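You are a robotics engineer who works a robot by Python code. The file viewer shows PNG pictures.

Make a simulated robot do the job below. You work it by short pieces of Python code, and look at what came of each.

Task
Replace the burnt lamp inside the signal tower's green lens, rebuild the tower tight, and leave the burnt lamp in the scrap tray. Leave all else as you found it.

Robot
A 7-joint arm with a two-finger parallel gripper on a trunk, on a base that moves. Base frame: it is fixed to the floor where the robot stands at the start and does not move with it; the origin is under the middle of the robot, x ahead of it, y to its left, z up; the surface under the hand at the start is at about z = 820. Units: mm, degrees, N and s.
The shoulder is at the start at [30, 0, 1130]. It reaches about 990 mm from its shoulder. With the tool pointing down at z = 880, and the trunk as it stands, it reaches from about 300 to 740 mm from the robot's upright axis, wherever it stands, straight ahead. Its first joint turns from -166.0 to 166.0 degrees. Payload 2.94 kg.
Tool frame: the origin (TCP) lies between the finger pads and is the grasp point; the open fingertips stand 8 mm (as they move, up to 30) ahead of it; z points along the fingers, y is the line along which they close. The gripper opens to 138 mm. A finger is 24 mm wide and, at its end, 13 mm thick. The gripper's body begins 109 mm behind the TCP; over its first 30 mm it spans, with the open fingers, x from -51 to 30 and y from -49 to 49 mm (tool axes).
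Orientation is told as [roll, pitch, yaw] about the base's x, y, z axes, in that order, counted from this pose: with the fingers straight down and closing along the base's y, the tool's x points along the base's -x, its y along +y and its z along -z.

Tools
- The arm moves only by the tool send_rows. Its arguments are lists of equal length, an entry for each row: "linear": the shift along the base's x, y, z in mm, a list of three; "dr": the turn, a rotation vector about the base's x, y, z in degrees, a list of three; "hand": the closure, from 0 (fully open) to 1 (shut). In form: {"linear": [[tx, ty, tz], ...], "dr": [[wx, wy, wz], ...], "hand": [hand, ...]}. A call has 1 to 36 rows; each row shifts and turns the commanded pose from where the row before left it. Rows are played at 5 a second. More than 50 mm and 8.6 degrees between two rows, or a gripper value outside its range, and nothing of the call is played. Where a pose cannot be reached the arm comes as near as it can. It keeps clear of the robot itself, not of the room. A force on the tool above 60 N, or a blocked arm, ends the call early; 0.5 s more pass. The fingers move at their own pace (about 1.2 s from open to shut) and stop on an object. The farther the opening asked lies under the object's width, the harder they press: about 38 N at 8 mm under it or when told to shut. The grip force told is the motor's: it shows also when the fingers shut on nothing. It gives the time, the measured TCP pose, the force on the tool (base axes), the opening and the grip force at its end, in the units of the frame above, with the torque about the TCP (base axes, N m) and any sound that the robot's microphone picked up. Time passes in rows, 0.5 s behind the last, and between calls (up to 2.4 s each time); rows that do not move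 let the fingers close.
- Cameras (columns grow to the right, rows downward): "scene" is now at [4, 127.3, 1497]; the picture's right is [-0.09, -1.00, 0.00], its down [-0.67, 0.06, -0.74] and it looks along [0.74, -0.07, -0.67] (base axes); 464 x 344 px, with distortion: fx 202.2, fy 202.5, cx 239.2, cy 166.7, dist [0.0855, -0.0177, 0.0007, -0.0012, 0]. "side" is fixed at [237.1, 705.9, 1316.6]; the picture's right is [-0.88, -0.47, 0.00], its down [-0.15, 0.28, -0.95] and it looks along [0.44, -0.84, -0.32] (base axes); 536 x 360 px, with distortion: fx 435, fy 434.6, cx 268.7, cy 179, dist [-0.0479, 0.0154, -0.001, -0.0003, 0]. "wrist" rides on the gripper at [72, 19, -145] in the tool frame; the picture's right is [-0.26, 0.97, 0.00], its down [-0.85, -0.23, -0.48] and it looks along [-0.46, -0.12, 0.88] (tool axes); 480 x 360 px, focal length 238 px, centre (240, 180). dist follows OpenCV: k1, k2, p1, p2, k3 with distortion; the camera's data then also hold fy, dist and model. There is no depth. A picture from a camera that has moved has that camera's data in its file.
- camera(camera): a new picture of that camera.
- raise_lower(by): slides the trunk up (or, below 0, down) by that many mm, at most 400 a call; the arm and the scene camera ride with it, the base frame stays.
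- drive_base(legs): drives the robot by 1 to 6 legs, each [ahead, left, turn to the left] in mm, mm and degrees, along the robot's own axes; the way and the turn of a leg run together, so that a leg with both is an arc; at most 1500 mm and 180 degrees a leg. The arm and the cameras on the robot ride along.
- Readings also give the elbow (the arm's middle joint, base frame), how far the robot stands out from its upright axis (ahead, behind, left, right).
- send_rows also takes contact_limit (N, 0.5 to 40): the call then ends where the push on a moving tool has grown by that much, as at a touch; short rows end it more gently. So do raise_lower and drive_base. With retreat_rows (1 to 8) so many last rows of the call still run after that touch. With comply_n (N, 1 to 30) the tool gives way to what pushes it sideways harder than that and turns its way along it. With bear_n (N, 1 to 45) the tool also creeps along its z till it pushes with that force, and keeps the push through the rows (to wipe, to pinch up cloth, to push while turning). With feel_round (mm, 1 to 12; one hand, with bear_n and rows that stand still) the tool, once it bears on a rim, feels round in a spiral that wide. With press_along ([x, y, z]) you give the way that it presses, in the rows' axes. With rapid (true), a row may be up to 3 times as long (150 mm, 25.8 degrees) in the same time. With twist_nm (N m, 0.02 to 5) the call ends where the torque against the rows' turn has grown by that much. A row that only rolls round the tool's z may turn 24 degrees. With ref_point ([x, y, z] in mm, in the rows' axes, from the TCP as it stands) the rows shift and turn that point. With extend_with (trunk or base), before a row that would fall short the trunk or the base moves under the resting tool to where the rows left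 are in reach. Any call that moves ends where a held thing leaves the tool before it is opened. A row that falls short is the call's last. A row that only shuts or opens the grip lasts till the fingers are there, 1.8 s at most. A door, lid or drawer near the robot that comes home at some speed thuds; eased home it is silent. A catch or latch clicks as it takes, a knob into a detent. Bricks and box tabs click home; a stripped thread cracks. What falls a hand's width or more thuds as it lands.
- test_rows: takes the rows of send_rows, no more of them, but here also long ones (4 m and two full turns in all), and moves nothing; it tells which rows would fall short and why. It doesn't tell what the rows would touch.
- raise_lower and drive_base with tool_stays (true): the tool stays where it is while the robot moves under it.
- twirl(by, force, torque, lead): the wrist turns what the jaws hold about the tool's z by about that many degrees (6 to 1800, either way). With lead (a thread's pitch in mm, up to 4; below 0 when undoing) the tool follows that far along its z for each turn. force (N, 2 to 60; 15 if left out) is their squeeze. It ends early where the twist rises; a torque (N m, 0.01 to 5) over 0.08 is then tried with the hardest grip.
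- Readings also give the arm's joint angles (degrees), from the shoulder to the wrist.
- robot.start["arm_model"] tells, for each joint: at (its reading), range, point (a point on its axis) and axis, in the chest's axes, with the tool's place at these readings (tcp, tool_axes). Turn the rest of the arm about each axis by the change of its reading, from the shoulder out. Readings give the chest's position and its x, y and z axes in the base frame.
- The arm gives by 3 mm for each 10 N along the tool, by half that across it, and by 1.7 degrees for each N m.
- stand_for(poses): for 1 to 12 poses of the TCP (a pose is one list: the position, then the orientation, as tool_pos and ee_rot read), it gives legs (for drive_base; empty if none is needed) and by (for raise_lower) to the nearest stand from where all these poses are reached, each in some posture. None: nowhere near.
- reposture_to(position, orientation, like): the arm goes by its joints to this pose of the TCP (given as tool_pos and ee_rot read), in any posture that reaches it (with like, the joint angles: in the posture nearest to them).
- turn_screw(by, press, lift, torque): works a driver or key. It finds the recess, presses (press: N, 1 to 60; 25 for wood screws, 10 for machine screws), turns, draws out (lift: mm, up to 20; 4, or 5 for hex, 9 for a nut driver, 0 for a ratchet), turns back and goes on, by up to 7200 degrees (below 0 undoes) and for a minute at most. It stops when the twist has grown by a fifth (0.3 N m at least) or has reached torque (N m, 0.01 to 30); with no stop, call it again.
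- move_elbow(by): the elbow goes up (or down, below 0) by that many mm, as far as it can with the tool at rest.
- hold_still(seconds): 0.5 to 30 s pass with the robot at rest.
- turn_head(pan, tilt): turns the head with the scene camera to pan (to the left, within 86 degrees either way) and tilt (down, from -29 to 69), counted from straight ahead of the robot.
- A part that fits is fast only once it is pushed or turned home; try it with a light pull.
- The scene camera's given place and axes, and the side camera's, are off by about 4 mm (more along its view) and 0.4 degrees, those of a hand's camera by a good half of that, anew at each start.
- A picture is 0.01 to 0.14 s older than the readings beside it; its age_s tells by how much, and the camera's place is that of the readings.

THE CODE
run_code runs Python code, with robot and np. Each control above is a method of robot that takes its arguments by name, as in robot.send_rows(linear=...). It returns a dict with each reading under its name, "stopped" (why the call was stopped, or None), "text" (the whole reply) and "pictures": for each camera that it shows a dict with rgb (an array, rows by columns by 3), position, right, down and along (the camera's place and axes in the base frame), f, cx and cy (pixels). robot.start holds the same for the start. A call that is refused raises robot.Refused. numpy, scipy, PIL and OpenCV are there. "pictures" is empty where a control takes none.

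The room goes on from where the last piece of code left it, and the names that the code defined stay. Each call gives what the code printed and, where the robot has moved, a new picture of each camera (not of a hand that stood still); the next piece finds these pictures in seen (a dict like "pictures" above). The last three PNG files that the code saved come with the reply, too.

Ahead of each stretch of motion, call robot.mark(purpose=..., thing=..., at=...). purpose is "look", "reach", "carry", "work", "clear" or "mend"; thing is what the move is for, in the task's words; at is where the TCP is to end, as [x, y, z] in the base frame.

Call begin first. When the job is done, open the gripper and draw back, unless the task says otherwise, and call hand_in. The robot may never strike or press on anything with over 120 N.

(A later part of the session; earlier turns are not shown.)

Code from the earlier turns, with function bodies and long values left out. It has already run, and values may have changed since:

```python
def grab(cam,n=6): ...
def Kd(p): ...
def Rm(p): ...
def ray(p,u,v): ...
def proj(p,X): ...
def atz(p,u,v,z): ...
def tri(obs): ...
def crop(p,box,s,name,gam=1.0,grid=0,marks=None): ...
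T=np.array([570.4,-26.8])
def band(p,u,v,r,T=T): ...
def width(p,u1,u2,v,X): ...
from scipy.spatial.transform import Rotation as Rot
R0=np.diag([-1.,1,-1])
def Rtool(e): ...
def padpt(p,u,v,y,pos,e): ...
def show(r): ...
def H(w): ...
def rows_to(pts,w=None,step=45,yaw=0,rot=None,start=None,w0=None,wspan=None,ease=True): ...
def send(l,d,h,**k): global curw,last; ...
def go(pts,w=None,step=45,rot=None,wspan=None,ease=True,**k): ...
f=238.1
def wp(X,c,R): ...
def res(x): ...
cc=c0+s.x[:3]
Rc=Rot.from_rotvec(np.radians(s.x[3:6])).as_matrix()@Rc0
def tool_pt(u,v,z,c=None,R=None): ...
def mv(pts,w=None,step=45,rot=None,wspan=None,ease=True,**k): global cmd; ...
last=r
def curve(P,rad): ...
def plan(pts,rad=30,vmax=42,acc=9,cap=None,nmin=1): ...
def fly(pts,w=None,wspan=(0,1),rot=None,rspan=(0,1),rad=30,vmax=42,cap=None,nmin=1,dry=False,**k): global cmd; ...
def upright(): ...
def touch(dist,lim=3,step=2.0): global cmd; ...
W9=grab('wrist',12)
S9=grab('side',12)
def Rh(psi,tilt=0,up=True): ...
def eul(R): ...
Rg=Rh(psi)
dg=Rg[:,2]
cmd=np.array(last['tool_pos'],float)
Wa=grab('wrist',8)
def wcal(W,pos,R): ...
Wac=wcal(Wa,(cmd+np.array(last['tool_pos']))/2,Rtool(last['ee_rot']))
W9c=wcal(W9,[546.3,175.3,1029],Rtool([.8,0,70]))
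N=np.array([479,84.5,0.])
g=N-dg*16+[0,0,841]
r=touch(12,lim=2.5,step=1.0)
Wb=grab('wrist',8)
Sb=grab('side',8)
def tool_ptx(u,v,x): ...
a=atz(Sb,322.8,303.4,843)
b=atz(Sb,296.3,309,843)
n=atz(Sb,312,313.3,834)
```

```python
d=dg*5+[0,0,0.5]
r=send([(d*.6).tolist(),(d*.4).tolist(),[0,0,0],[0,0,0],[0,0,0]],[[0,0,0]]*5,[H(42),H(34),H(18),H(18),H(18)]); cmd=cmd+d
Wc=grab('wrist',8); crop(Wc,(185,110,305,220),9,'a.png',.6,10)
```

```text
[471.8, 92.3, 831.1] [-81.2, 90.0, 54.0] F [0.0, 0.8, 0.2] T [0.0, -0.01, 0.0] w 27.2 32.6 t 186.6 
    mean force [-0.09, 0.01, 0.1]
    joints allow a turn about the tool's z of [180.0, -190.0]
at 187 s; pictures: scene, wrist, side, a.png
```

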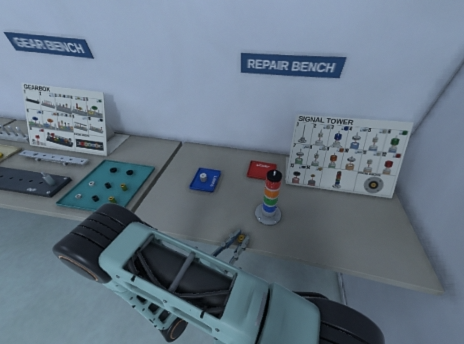

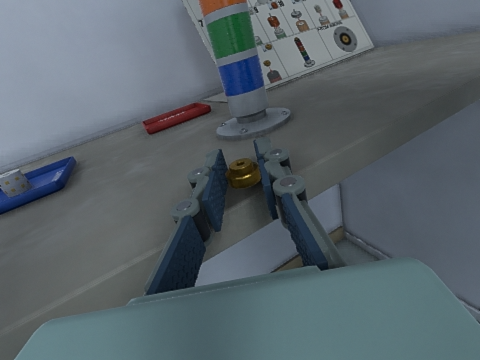

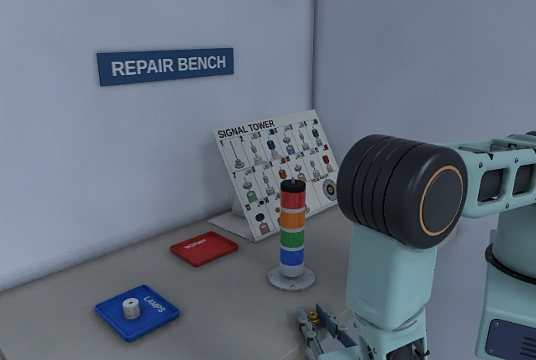

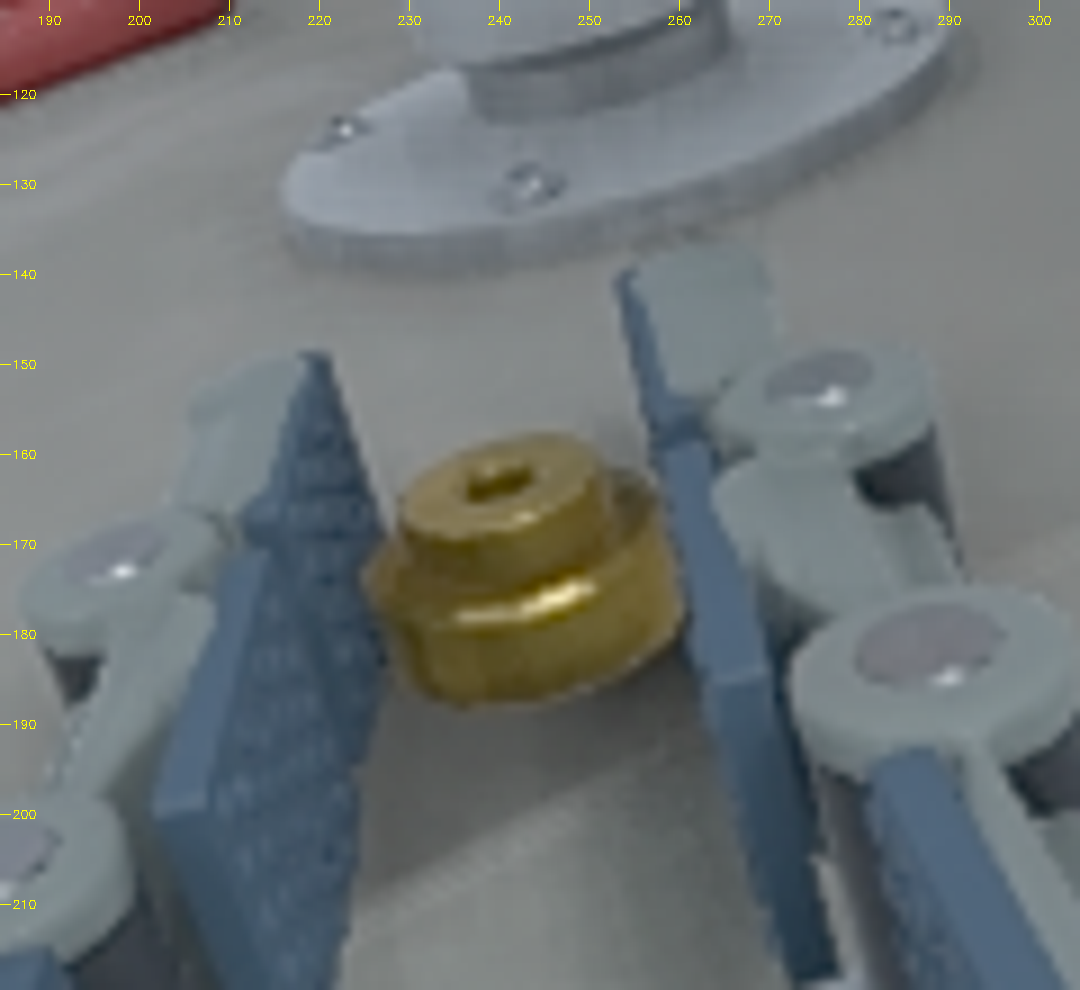

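```python
spot=np.array([545,205,0.]); tp=spot-dg*16
robot.mark(purpose='mend',thing='brass nut: turn it neck down and set it on the bench',at=[tp[0],tp[1],833])
A=cmd+[4,4,50]; B=np.array([tp[0],tp[1],882.])
pts=[cmd+[0,0,50],B,[tp[0],tp[1],841]]
Q=plan(pts,rad=22,vmax=10,nmin=32); print(len(Q),Q[:8].round(0),Q[-8:].round(0))
fly(pts,rot=dg*180,rspan=(.14,.86),rad=22,vmax=10,nmin=32,dry=True)
```

```text
33 [[471.  92. 832.]
 [471.  92. 836.]
 [471.  92. 843.]
 [471.  92. 850.]
 [471.  92. 857.]
 [471.  92. 864.]
 [472.  94. 870.]
 [473.  97. 876.]] [[528. 205. 881.]
 [531. 211. 877.]
 [533. 214. 872.]
 [534. 216. 865.]
 [534. 216. 858.]
 [534. 216. 852.]
 [534. 216. 845.]
 [534. 216. 841.]]
[[471.2  92.3 836.2   0.   -0.   -0.   18. ]
 [471.2  92.3 843.    0.   -0.   -0.   18. ]
 [471.2  92.3 849.9   0.   -0.   -0.   18. ]
 [471.2  92.3 856.7   0.   -0.   -0.   18. ]
 [471.3  92.4 863.6   2.9  -2.9  -0.   18. ]
 [471.9  93.6 870.3   5.5  -5.5  -0.   18. ]
 [473.4  96.6 876.2   5.5  -5.5  -0.   18. ]
 [475.9 101.6 880.2   5.5  -5.5  -0.   18. ]
 [478.9 107.4 882.    5.5  -5.5  -0.   18. ]
 [481.9 113.5 882.3   5.5  -5.5  -0.   18. ]
 [485.  119.7 882.3   5.5  -5.5  -0.   18. ]
 [488.1 125.8 882.3   5.5  -5.5  -0.   18. ]
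 [491.2 131.9 882.3   5.5  -5.5  -0.   18. ]
 [494.3 138.  882.3   5.5  -5.5  -0.   18. ]
 [497.4 144.2 882.2   5.5  -5.5  -0.   18. ]
 [500.4 150.3 882.2   5.5  -5.5  -0.   18. ]
 [503.5 156.4 882.2   5.5  -5.5  -0.   18. ]
 [506.6 162.6 882.2   5.5  -5.5  -0.   18. ]
 [509.7 168.7 882.2   5.5  -5.5  -0.   18. ]
 [512.8 174.8 882.1   5.5  -5.5  -0.   18. ]
 [515.9 180.9 882.1   5.5  -5.5  -0.   18. ]
 [519.  187.1 882.1   5.5  -5.5  -0.   18. ]
 [522.  193.2 882.1   5.5  -5.5  -0.   18. ]
 [525.1 199.3 881.9   5.5  -5.5  -0.   18. ]
 [528.1 205.3 880.6   5.5  -5.5  -0.   18. ]
 [530.8 210.6 877.3   5.5  -5.5  -0.   18. ]
 [532.7 214.3 871.8   5.5  -5.5  -0.   18. ]
 [533.5 216.  865.3   2.9  -2.9  -0.   18. ]
 [533.7 216.3 858.5   0.   -0.   -0.   18. ]
 [533.7 216.3 851.6   0.   -0.   -0.   18. ]
 [533.7 216.3 844.8   0.   -0.   -0.   18. ]
 [533.7 216.3 841.    0.   -0.   -0.   18. ]]
every row is in reach
at 187 s; pictures: scene, wrist, side
```

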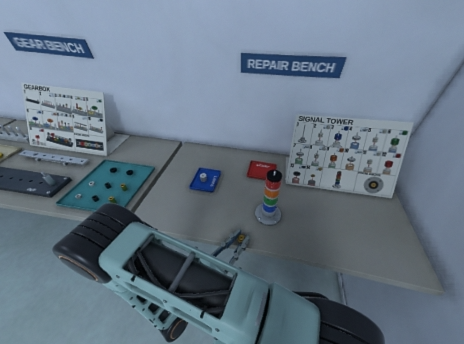

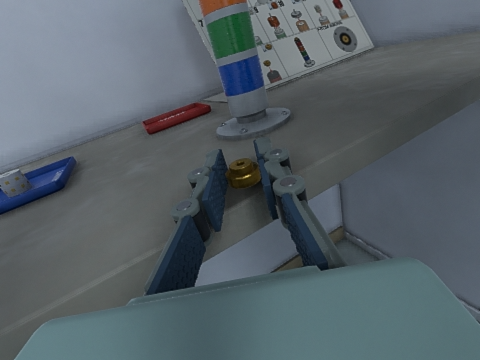

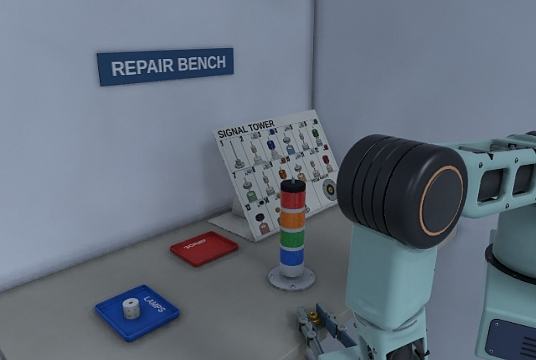

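```python
r=fly(pts,rot=dg*180,rspan=(.14,.86),rad=22,vmax=10,nmin=32)
assert not r['stopped']
print(Rtool(r['ee_rot']).round(3))
r=touch(12,lim=2.5,step=1.5); print(r['text'])
Wd=grab('wrist',8); Sd=grab('side',8); crop(Wd,(185,110,305,220),7,'a.png',.6,10); crop(Sd,(190,280,310,360),9,'b.png',.6,10)
```

```text
[532.5, 215.5, 841.3] [-95.2, -89.6, 50.2] F [1.0, 0.0, -1.0] T [-0.05, -0.03, -0.02] w 27.2 32.6 t 193.4 
    joints allow a turn about the tool's z of [30.0, -340.0]
[[-0.004  0.707  0.707]
 [-0.005  0.707 -0.707]
 [-1.    -0.007  0.001]]
[533.7, 217.0, 832.0] [-88.1, -89.7, 43.0] F [0.2, -0.3, 0.2] T [0.02, 0.0, -0.02] w 27.2 32.6 t 195.7 stopped in row 8: the force on the tool changed by as much as was asked; the commanded pose now lies on the row's line, as far along as the tool got
    joints allow a turn about the tool's z of [30.0, -340.0]
    stopped in row 8 the force on the tool changed by as much as was asked; the commanded pose now lies on the row's line, as far along as the tool got
time_s: 195.7
tool_pos: [533.7, 217.0, 832.0]
ee_rot: [-88.1, -89.7, 43.0]
ft_force: [0.2, -0.3, 0.2]
torque: [0.02, 0.0, -0.02]
grip_width: 27.2
finger_force: 32.6
joint angles: [-79.9, 80.3, -18.4, 92.1, -55.3, 79.2, 163.0]
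elbow: [217.9, 352.3, 1156.7]
joints allow a turn about the tool's z of: [30.0, -340.0]
trunk travel left (down, up): [-349.0, 105.0]
robot x, y, heading: [113.7, 2.6, -0.2]
stands out: [457.0, 283.0, 465.0, 283.0]
chest position: [115.1, 0.7, 1128.1]
chest axes: [[1.0, 0.0, 0.0], [0.0, 1.0, 0.0], [0.0, 0.0, 1.0]]
head pan, tilt: [-5.2, 42.2]
stopped in row 8: the force on the tool changed by as much as was asked; the commanded pose now lies on the row's line, as far along as the tool got
at 196 s; pictures: scene, wrist, side, a.png, b.png
```

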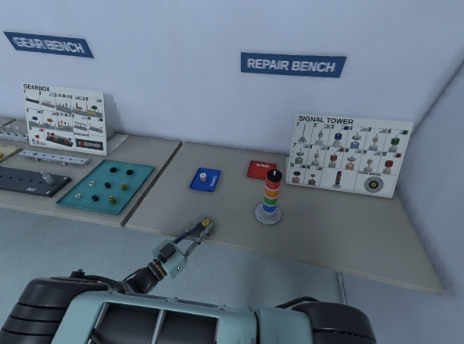

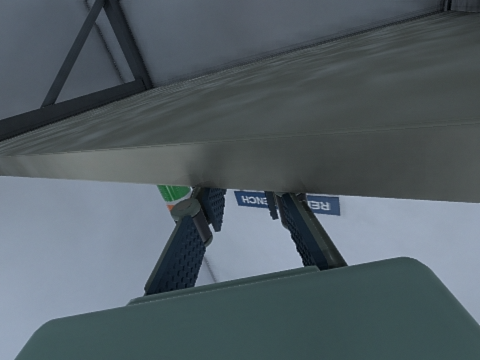

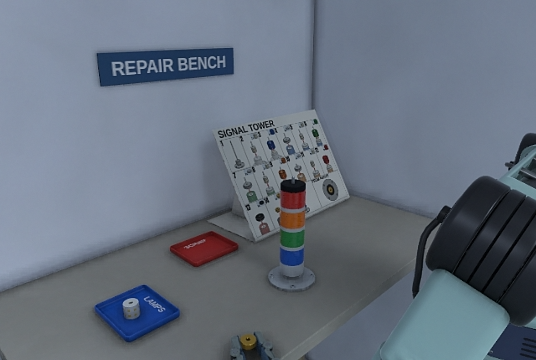

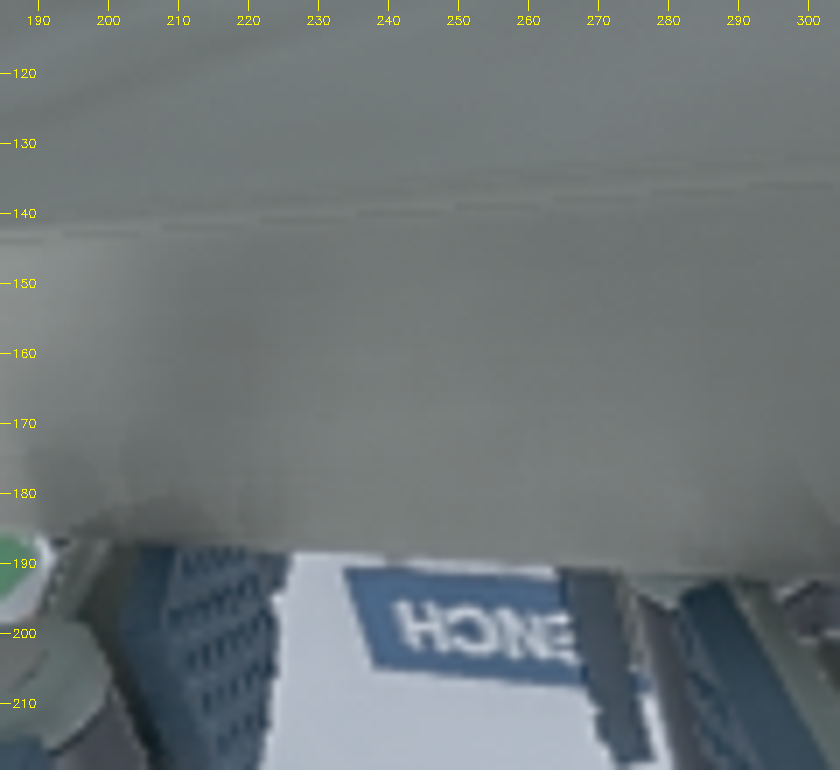

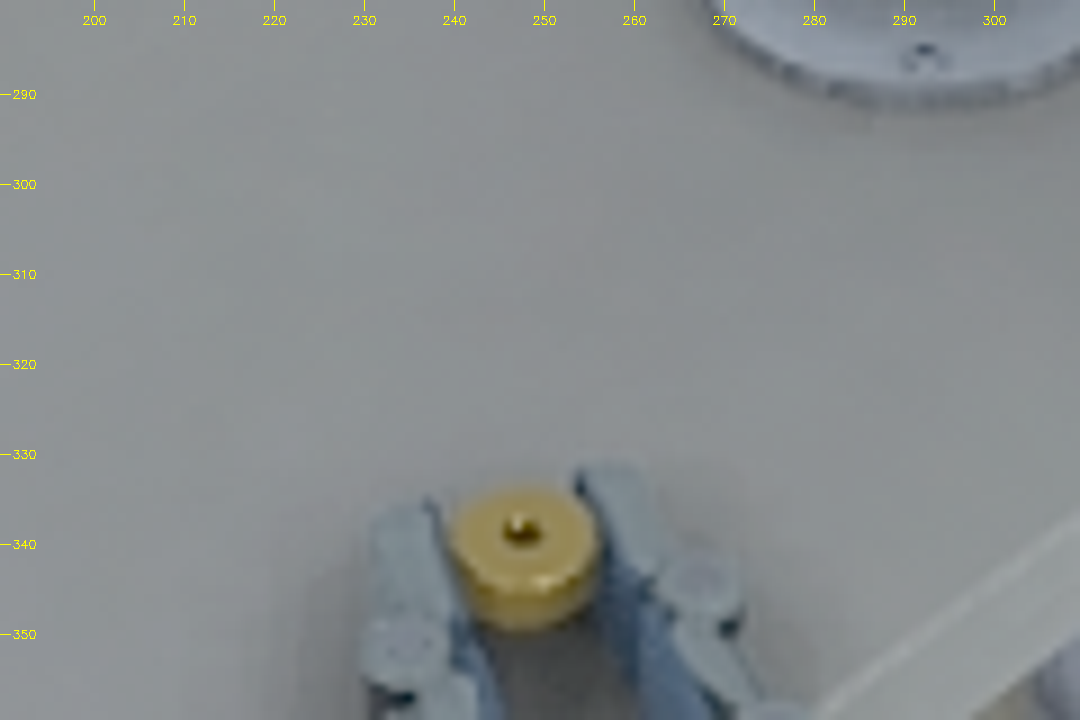

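```python
r=send([[0,0,0.4],[0,0,0],[0,0,0],[0,0,0],[0,0,0]],[[0,0,0]]*5,[H(22),H(26),H(30.5),H(30.5),H(30.5)]); cmd=cmd+[0,0,.4]
Se=grab('side',8); crop(Se,(210,310,290,360),12,'b.png',.6,10)
```

```text
[533.5, 216.9, 832.1] [-86.4, -89.7, 41.2] F [-0.3, 0.3, 0.2] T [0.01, 0.0, 0.01] w 30.3 0.0 t 197.2 
    mean force [0.12, -0.23, 0.01]
    joints allow a turn about the tool's z of [30.0, -340.0]
at 197 s; pictures: scene, wrist, side, b.png
```

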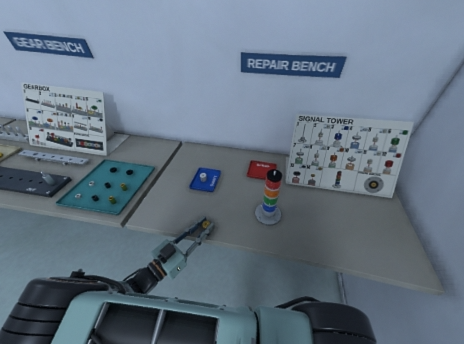

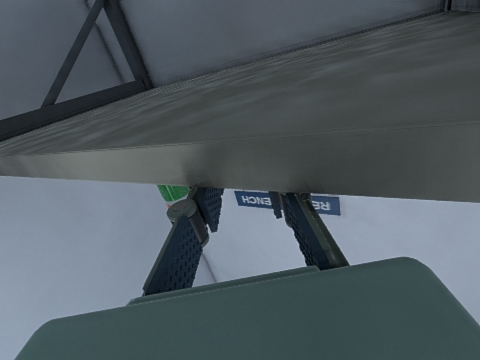

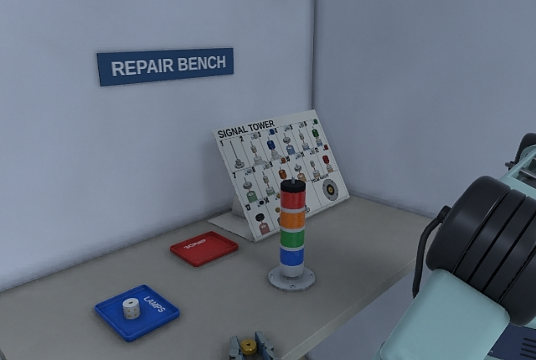

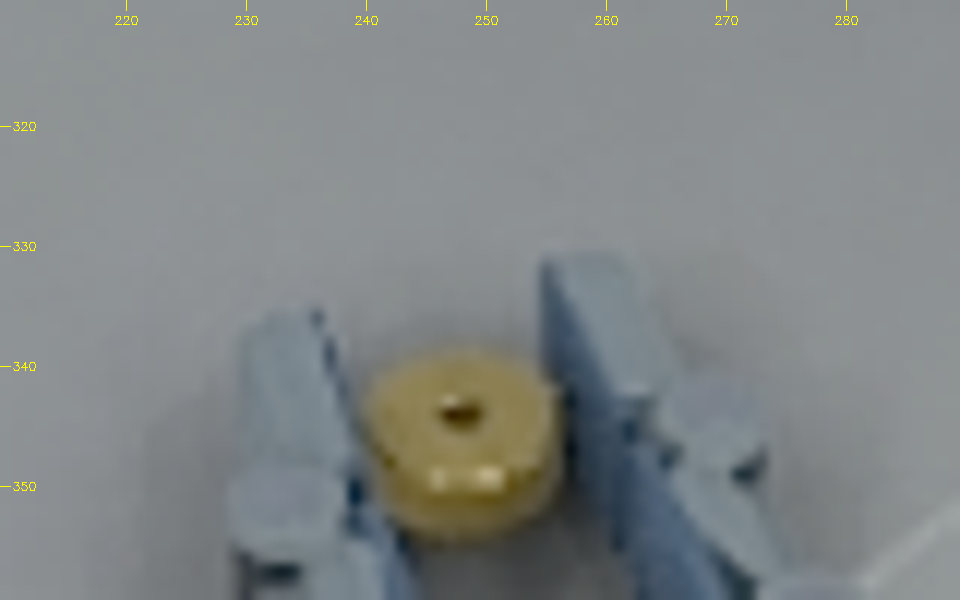

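```python
SP=dict(nut=(545,205),red=(600,-165),lampR=(535,-165),orange=(545,105),lampO=(610,105),green=(675,105))
TX=np.array([573.5,-30.4])
robot.mark(purpose='clear',thing='brass nut',at=[533.7,216.3,880])
r=send([[0,0,0],[0,0,2],[0,0,8],[0,0,16],[0,0,20]],[[0,0,0]]*5,[H(38),H(44),H(46),H(48),H(50)]); cmd=cmd+[0,0,46]
robot.mark(purpose='reach',thing='red lens with the cap',at=[*TX,1092])
rv=Rot.from_matrix(R0@Rtool(last['ee_rot']).T).as_rotvec(degrees=True); print(rv)
pts=[[540,200,1000],[560,120,1120],[*TX,1120],[*TX,1092]]
fly(pts,w=66,rot=rv,rspan=(.05,.8),rad=[60,80,25],nmin=22,dry=True)
```

```text
[531.6, 215.2, 877.8] [-57.5, -89.6, 12.4] F [1.0, 0.7, 0.2] T [-0.02, -0.01, -0.02] w 49.8 0.1 t 198.9 
    joints allow a turn about the tool's z of [30.0, -340.0]
[35.40891106 84.5689618  35.04155347]
[[ 533.9  215.8  881.9    0.     0.     0.    50.7]
 [ 534.2  214.9  889.1    1.9    4.6    1.9   51.5]
 [ 534.8  213.4  900.     2.1    5.1    2.1   52.2]
 [ 535.6  211.5  914.6    2.1    5.1    2.1   52.9]
 [ 536.5  209.   933.     2.1    5.1    2.1   53.6]
 [ 537.8  205.6  955.1    2.1    5.1    2.1   54.4]
 [ 539.7  199.5  980.3    2.1    5.1    2.1   55.1]
 [ 542.2  190.5 1005.8    2.1    5.1    2.1   55.8]
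 [ 545.3  178.8 1030.1    2.1    5.1    2.1   56.5]
 [ 548.8  164.7 1053.     2.1    5.1    2.1   57.3]
 [ 552.6  148.8 1074.7    2.1    5.1    2.1   58. ]
 [ 556.3  129.4 1093.3    2.1    5.1    2.1   58.7]
 [ 559.9  106.4 1107.3    2.1    5.1    2.1   59.5]
 [ 563.1   81.  1116.     2.1    5.1    2.1   60.2]
 [ 565.9   54.2 1119.7    2.1    5.1    2.1   60.9]
 [ 568.2   28.3 1120.     2.1    5.1    2.1   61.6]
 [ 570.2    6.1 1120.     2.1    5.1    2.1   62.4]
 [ 571.9  -12.4 1119.4    1.3    3.1    1.3   63.1]
 [ 573.   -25.1 1112.6    0.     0.     0.    63.8]
 [ 573.4  -29.7 1102.7    0.     0.     0.    64.5]
 [ 573.5  -30.4 1095.5    0.     0.     0.    65.3]
 [ 573.5  -30.4 1092.     0.     0.     0.    66. ]]
every row is in reach
at 199 s; pictures: scene, wrist, side
```

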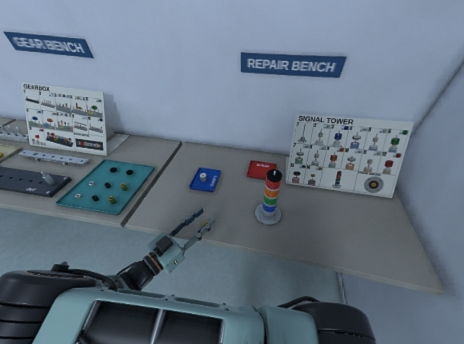

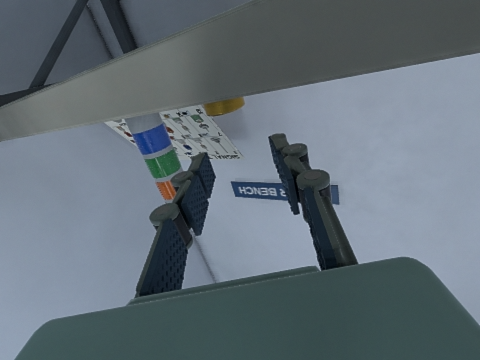

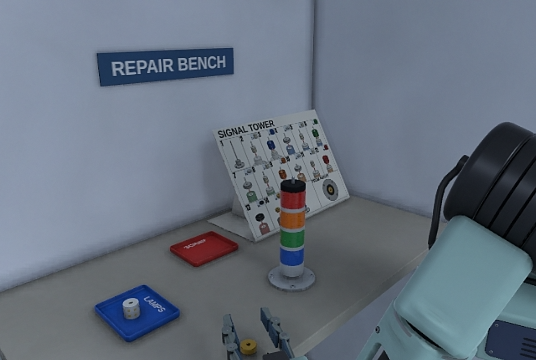

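```python
r=fly(pts,w=66,rot=rv,rspan=(.05,.8),rad=[60,80,25],nmin=22); print(r['text'])
We=grab('wrist',10); crop(We,(185,100,305,200),10,'a.png',.6,10)
```

```text
[574.3, -30.0, 1092.3] [0.2, -0.1, -0.2] F [0.6, 0.0, -0.8] T [-0.01, 0.0, 0.02] w 65.9 0.1 t 206.9 
    joints allow a turn about the tool's z of [160.0, -220.0]
time_s: 206.9
tool_pos: [574.3, -30.0, 1092.3]
ee_rot: [0.2, -0.1, -0.2]
ft_force: [0.6, 0.0, -0.8]
torque: [-0.01, 0.0, 0.02]
grip_width: 65.9
finger_force: 0.1
joint angles: [66.8, 41.8, 91.5, 104.1, -42.4, 80.4, 34.0]
elbow: [268.4, -206.4, 1395.4]
joints allow a turn about the tool's z of: [160.0, -220.0]
trunk travel left (down, up): [-349.0, 105.0]
robot x, y, heading: [113.7, 2.6, -0.2]
stands out: [510.0, 283.0, 283.0, 283.0]
chest position: [115.1, 0.7, 1128.0]
chest axes: [[1.0, 0.0, 0.0], [0.0, 1.0, 0.0], [0.0, 0.0, 1.0]]
head pan, tilt: [-5.2, 42.2]
at 207 s; pictures: scene, wrist, side, a.png
```

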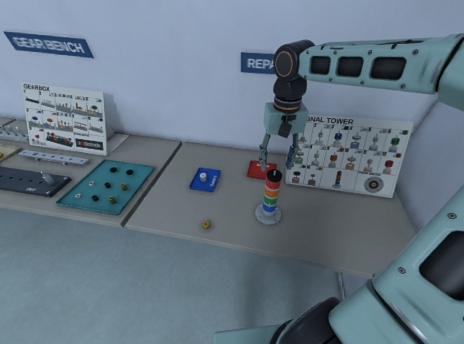

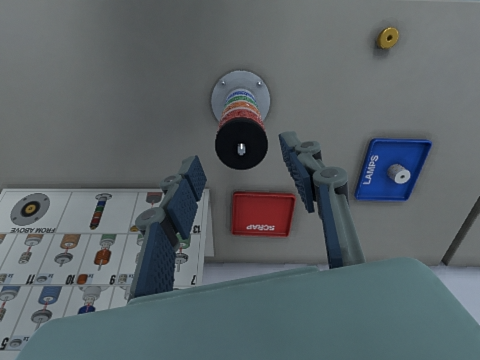

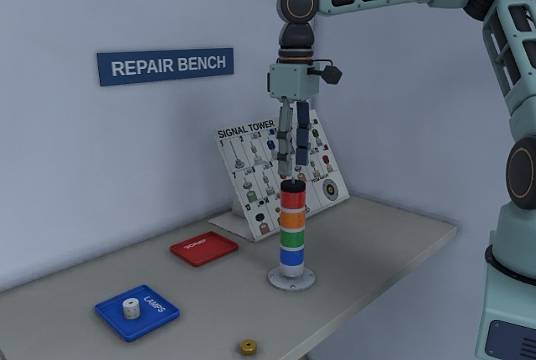

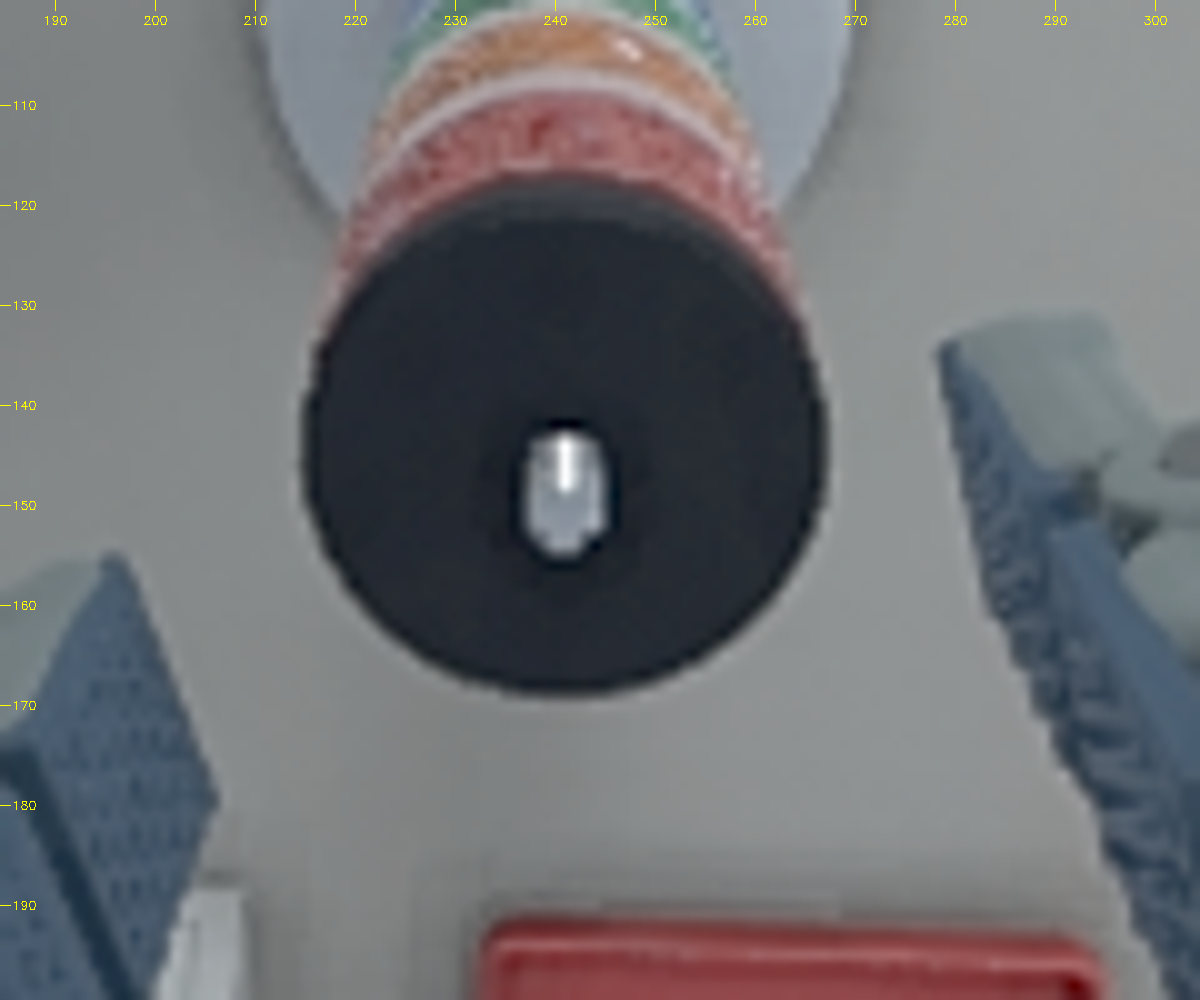

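```python
def grip(w,dw=10,n=3):
    return send([[0,0,0]]*n,[[0,0,0]]*n,[H(w+4)]+[H(w-dw)]*(n-1))
robot.mark(purpose='reach',thing='red lens with the cap',at=[*TX,1034])
r=fly([[TX[0]-.3,TX[1]+.3,1034]],vmax=22,w=60,wspan=(.5,1),rot=upright(),rspan=(0,.5)); assert not r['stopped']
TX=cmd[:2].copy()
r=grip(49,n=4)
Wf=grab('wrist',8); Sf=grab('side',8); crop(Wf,(180,110,310,240),8,'a.png',.6,10); crop(Sf,(260,160,330,240),11,'b.png',.7,10)
```

```text
[573.5, -29.6, 1034.0] [-0.3, 0.2, -0.2] F [-0.6, -0.4, 1.0] T [0.0, -0.04, -0.05] w 59.6 0.0 t 208.4 
    joints allow a turn about the tool's z of [160.0, -230.0]
[574.1, -30.4, 1032.7] [-0.3, 0.2, -0.2] F [-1.1, 0.9, 0.7] T [-0.01, 0.02, 0.01] w 49.7 36.9 t 209.7 
    mean force [-0.03, 0.14, 0.22]
    joints allow a turn about the tool's z of [160.0, -230.0]
at 210 s; pictures: scene, wrist, side, a.png, b.png
```

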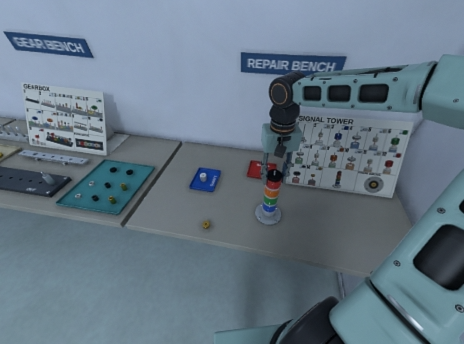

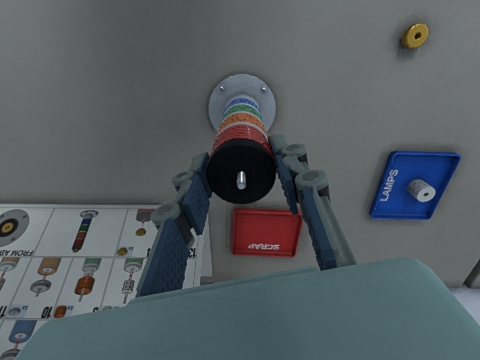

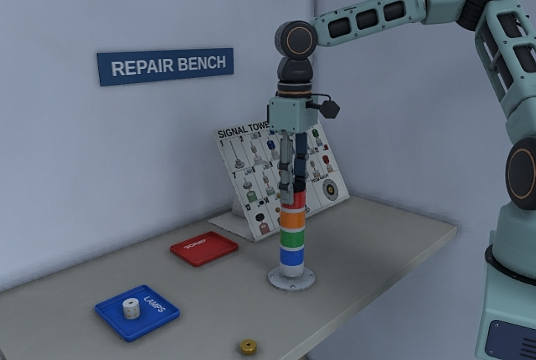

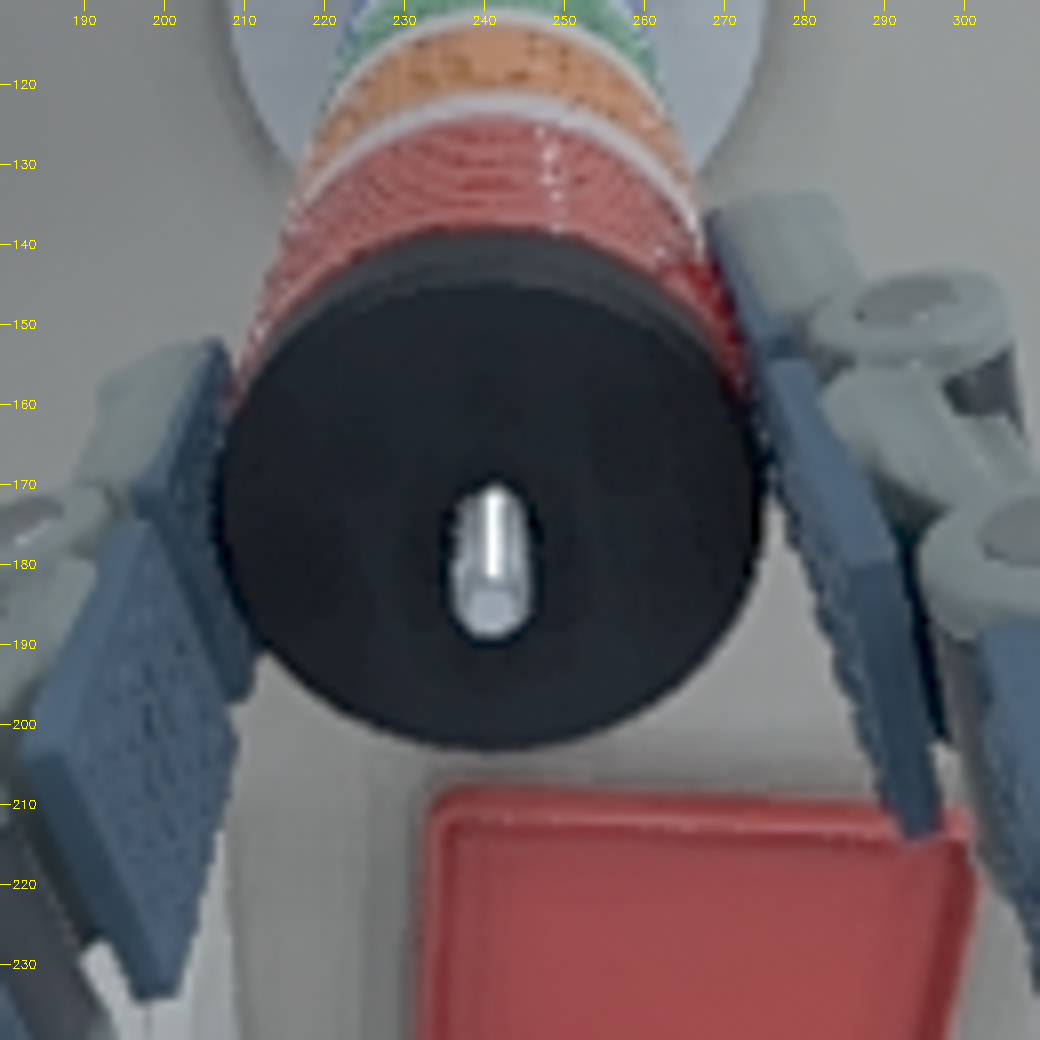

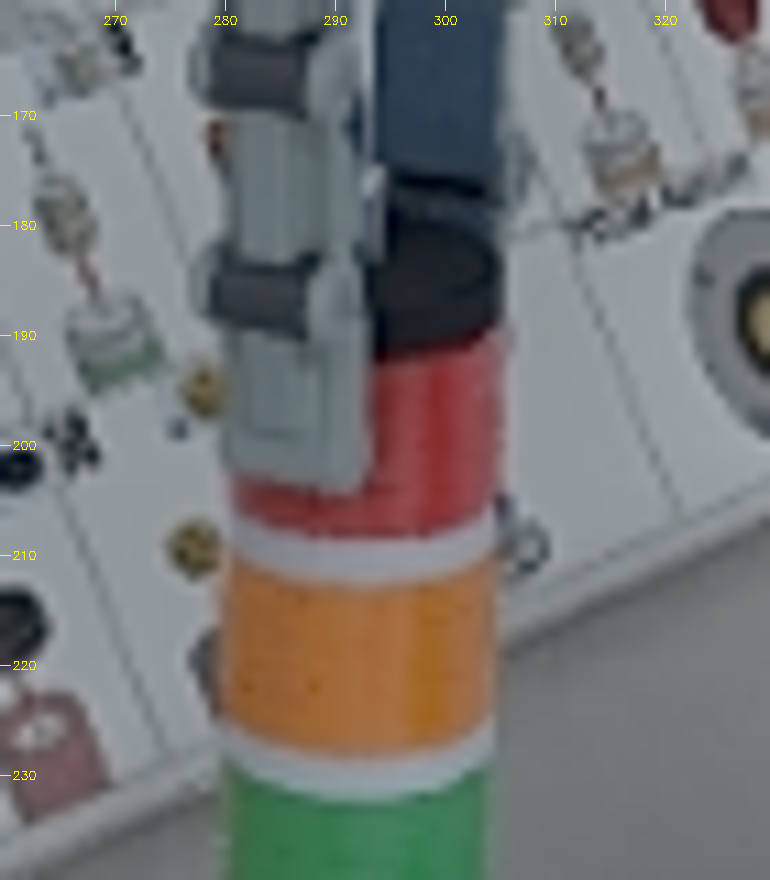

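```python
robot.mark(purpose='carry',thing='red lens with the cap, to a free spot on the bench',at=[*SP['red'],862])
r=fly([[*TX,1104]],vmax=14,rot=[.15,-.1,.1]); assert not r['stopped']
Wg=grab('wrist',8); Sg=grab('side',8); crop(Wg,(180,90,310,220),8,'a.png',.6,10); crop(Sg,(260,130,330,240),9,'b.png',.7,10)
```

```text
[572.9, -30.4, 1103.9] [-0.3, 0.1, 0.3] F [-0.1, 0.1, -0.1] T [-0.04, -0.03, 0.0] w 49.7 37.1 t 211.6 
    joints allow a turn about the tool's z of [170.0, -220.0]
at 212 s; pictures: scene, wrist, side, a.png, b.png
```

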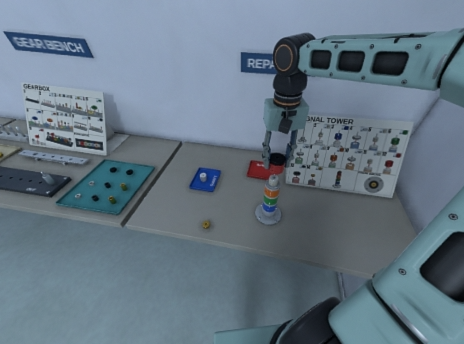

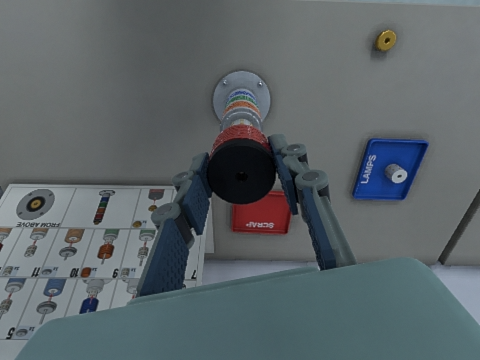

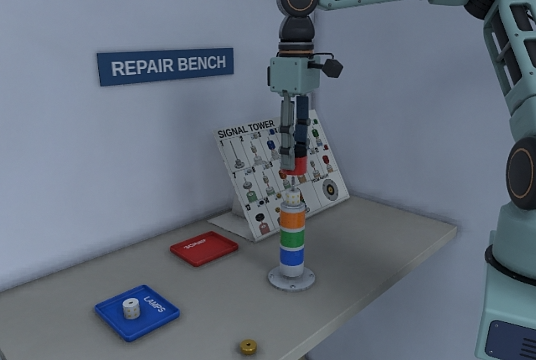

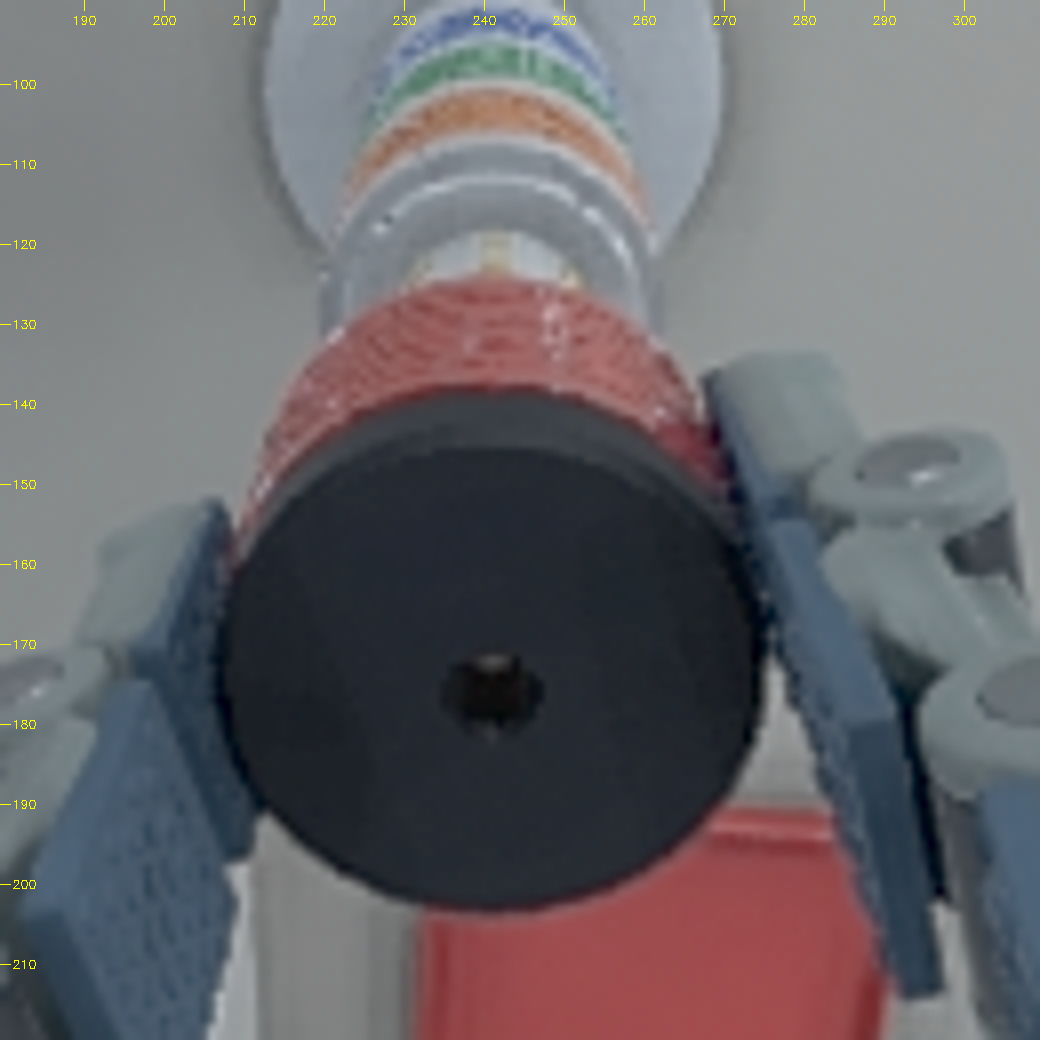

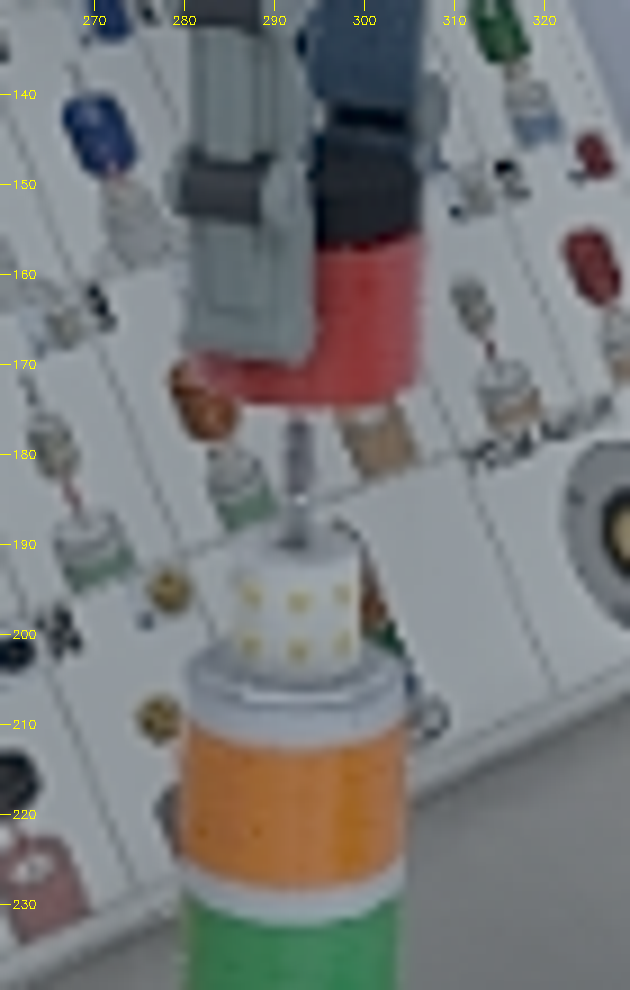

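```python
print('lamp top',band(Sg,292.6,192.7,14),'bottom',band(Sg,292.6,204.8,14),'dia',width(Sg,285.3,299.7,198,np.array([*T,1008])))
def side_path(spot,ztop,zend,frm=None):
    s=np.array(spot,float); a=TX; u=(s-a)/np.linalg.norm(s-a)
    return [[*(a+u*np.linalg.norm(s-a)*1.0),ztop],[*s,zend]]
s=SP['red']
r=fly([[*s,1106],[*s,869]],rad=75,vmax=32); assert not r['stopped']
r=touch(12,lim=3,step=1.5)
Wh=grab('wrist',6); crop(Wh,(180,90,310,220),6,'a.png',.6,10); print(cmd)
```

```text
lamp top 1021.2148009605831 bottom 995.9302922298177 dia 28.441984271318212
[597.4, -164.7, 869.8] [-0.2, 0.1, 0.3] F [0.0, -0.1, -0.6] T [-0.02, -0.01, -0.02] w 49.7 36.5 t 214.8 
    joints allow a turn about the tool's z of [240.0, -200.0]
[599.5, -163.7, 863.2] [-0.3, 0.1, 0.3] F [0.5, 0.5, 0.4] T [-0.02, 0.0, -0.02] w 49.7 36.6 t 216.5 stopped in row 6: the force on the tool changed by as much as was asked; the commanded pose now lies on the row's line, as far along as the tool got
    joints allow a turn about the tool's z of [240.0, -200.0]
    stopped in row 6 the force on the tool changed by as much as was asked; the commanded pose now lies on the row's line, as far along as the tool got
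[ 600.  -165.   863.2]
at 216 s; pictures: scene, wrist, side, a.png
```

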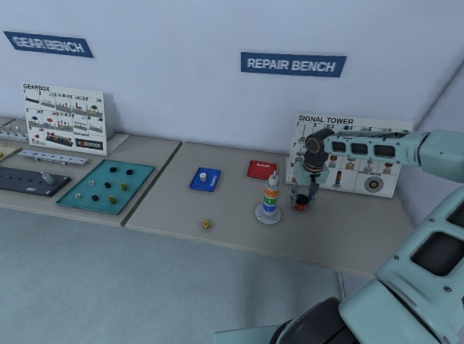

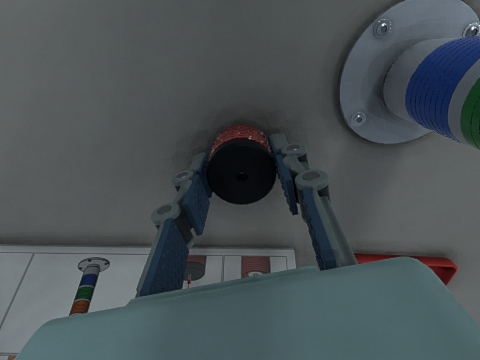

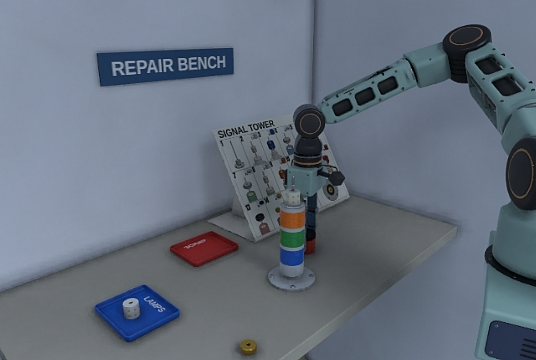

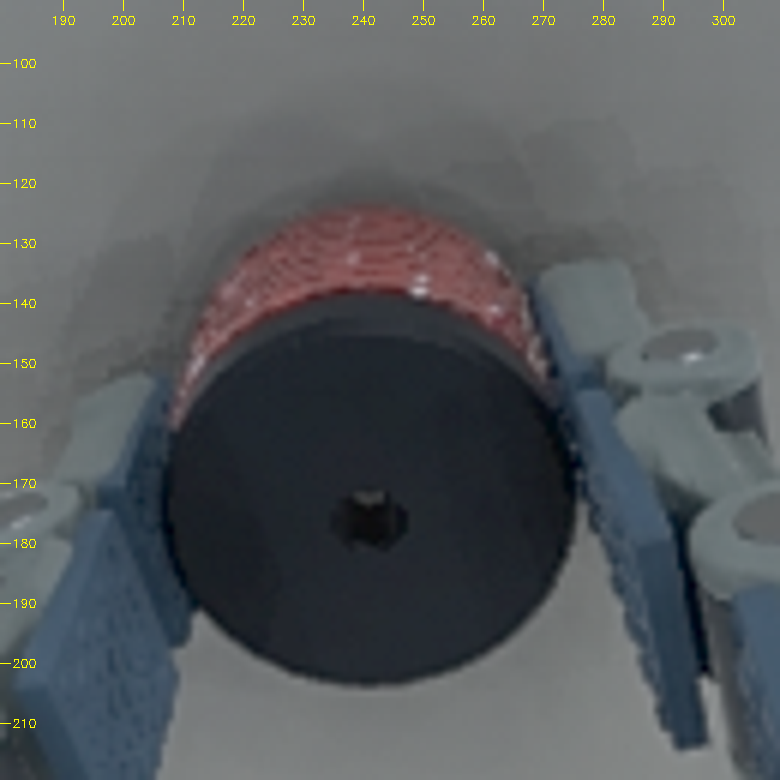

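```python
park={}
def release(w,n=2):
    return send([[0,0,0]]*n,[[0,0,0]]*n,[H(w)]*n)
def to_tower(zend,w,ztop=1104,wspan=(.3,.7)):
    return fly([[cmd[0],cmd[1],ztop],[*TX,ztop],[*TX,zend]],rad=[70,24],w=w,wspan=wspan,vmax=42,cap=lambda q: 20 if (np.linalg.norm(q[:2]-TX)<15 and q[2]<1085) else 99)
cmd[2]=862.6
park['red']=dict(pos=cmd.copy(),ztower=1034,W=Wh,Wtop=Wg,Wgrip=Wf)
robot.mark(purpose='clear',thing='red lens with the cap',at=[*SP['red'],930])
release(62)
robot.mark(purpose='reach',thing='lamp of the red tier',at=[*TX,1031])
r=to_tower(1031,42); assert not r['stopped']
Wi=grab('wrist',8); Si=grab('side',8); crop(Wi,(190,110,300,220),9,'a.png',.6,10); crop(Si,(260,160,330,240),9,'b.png',.7,10)
```

```text
[598.9, -165.6, 863.7] [-0.3, 0.1, 0.3] F [0.4, 0.4, -0.5] T [0.0, -0.01, 0.03] w 61.6 0.1 t 217.2 
    mean force [-0.16, -0.18, 0.38]
    joints allow a turn about the tool's z of [240.0, -200.0]
[573.1, -30.5, 1032.2] [-0.2, 0.2, 0.4] F [0.1, -0.8, -0.2] T [0.02, 0.02, 0.0] w 41.7 0.1 t 220.6 
    joints allow a turn about the tool's z of [160.0, -230.0]
at 221 s; pictures: scene, wrist, side, a.png, b.png
```

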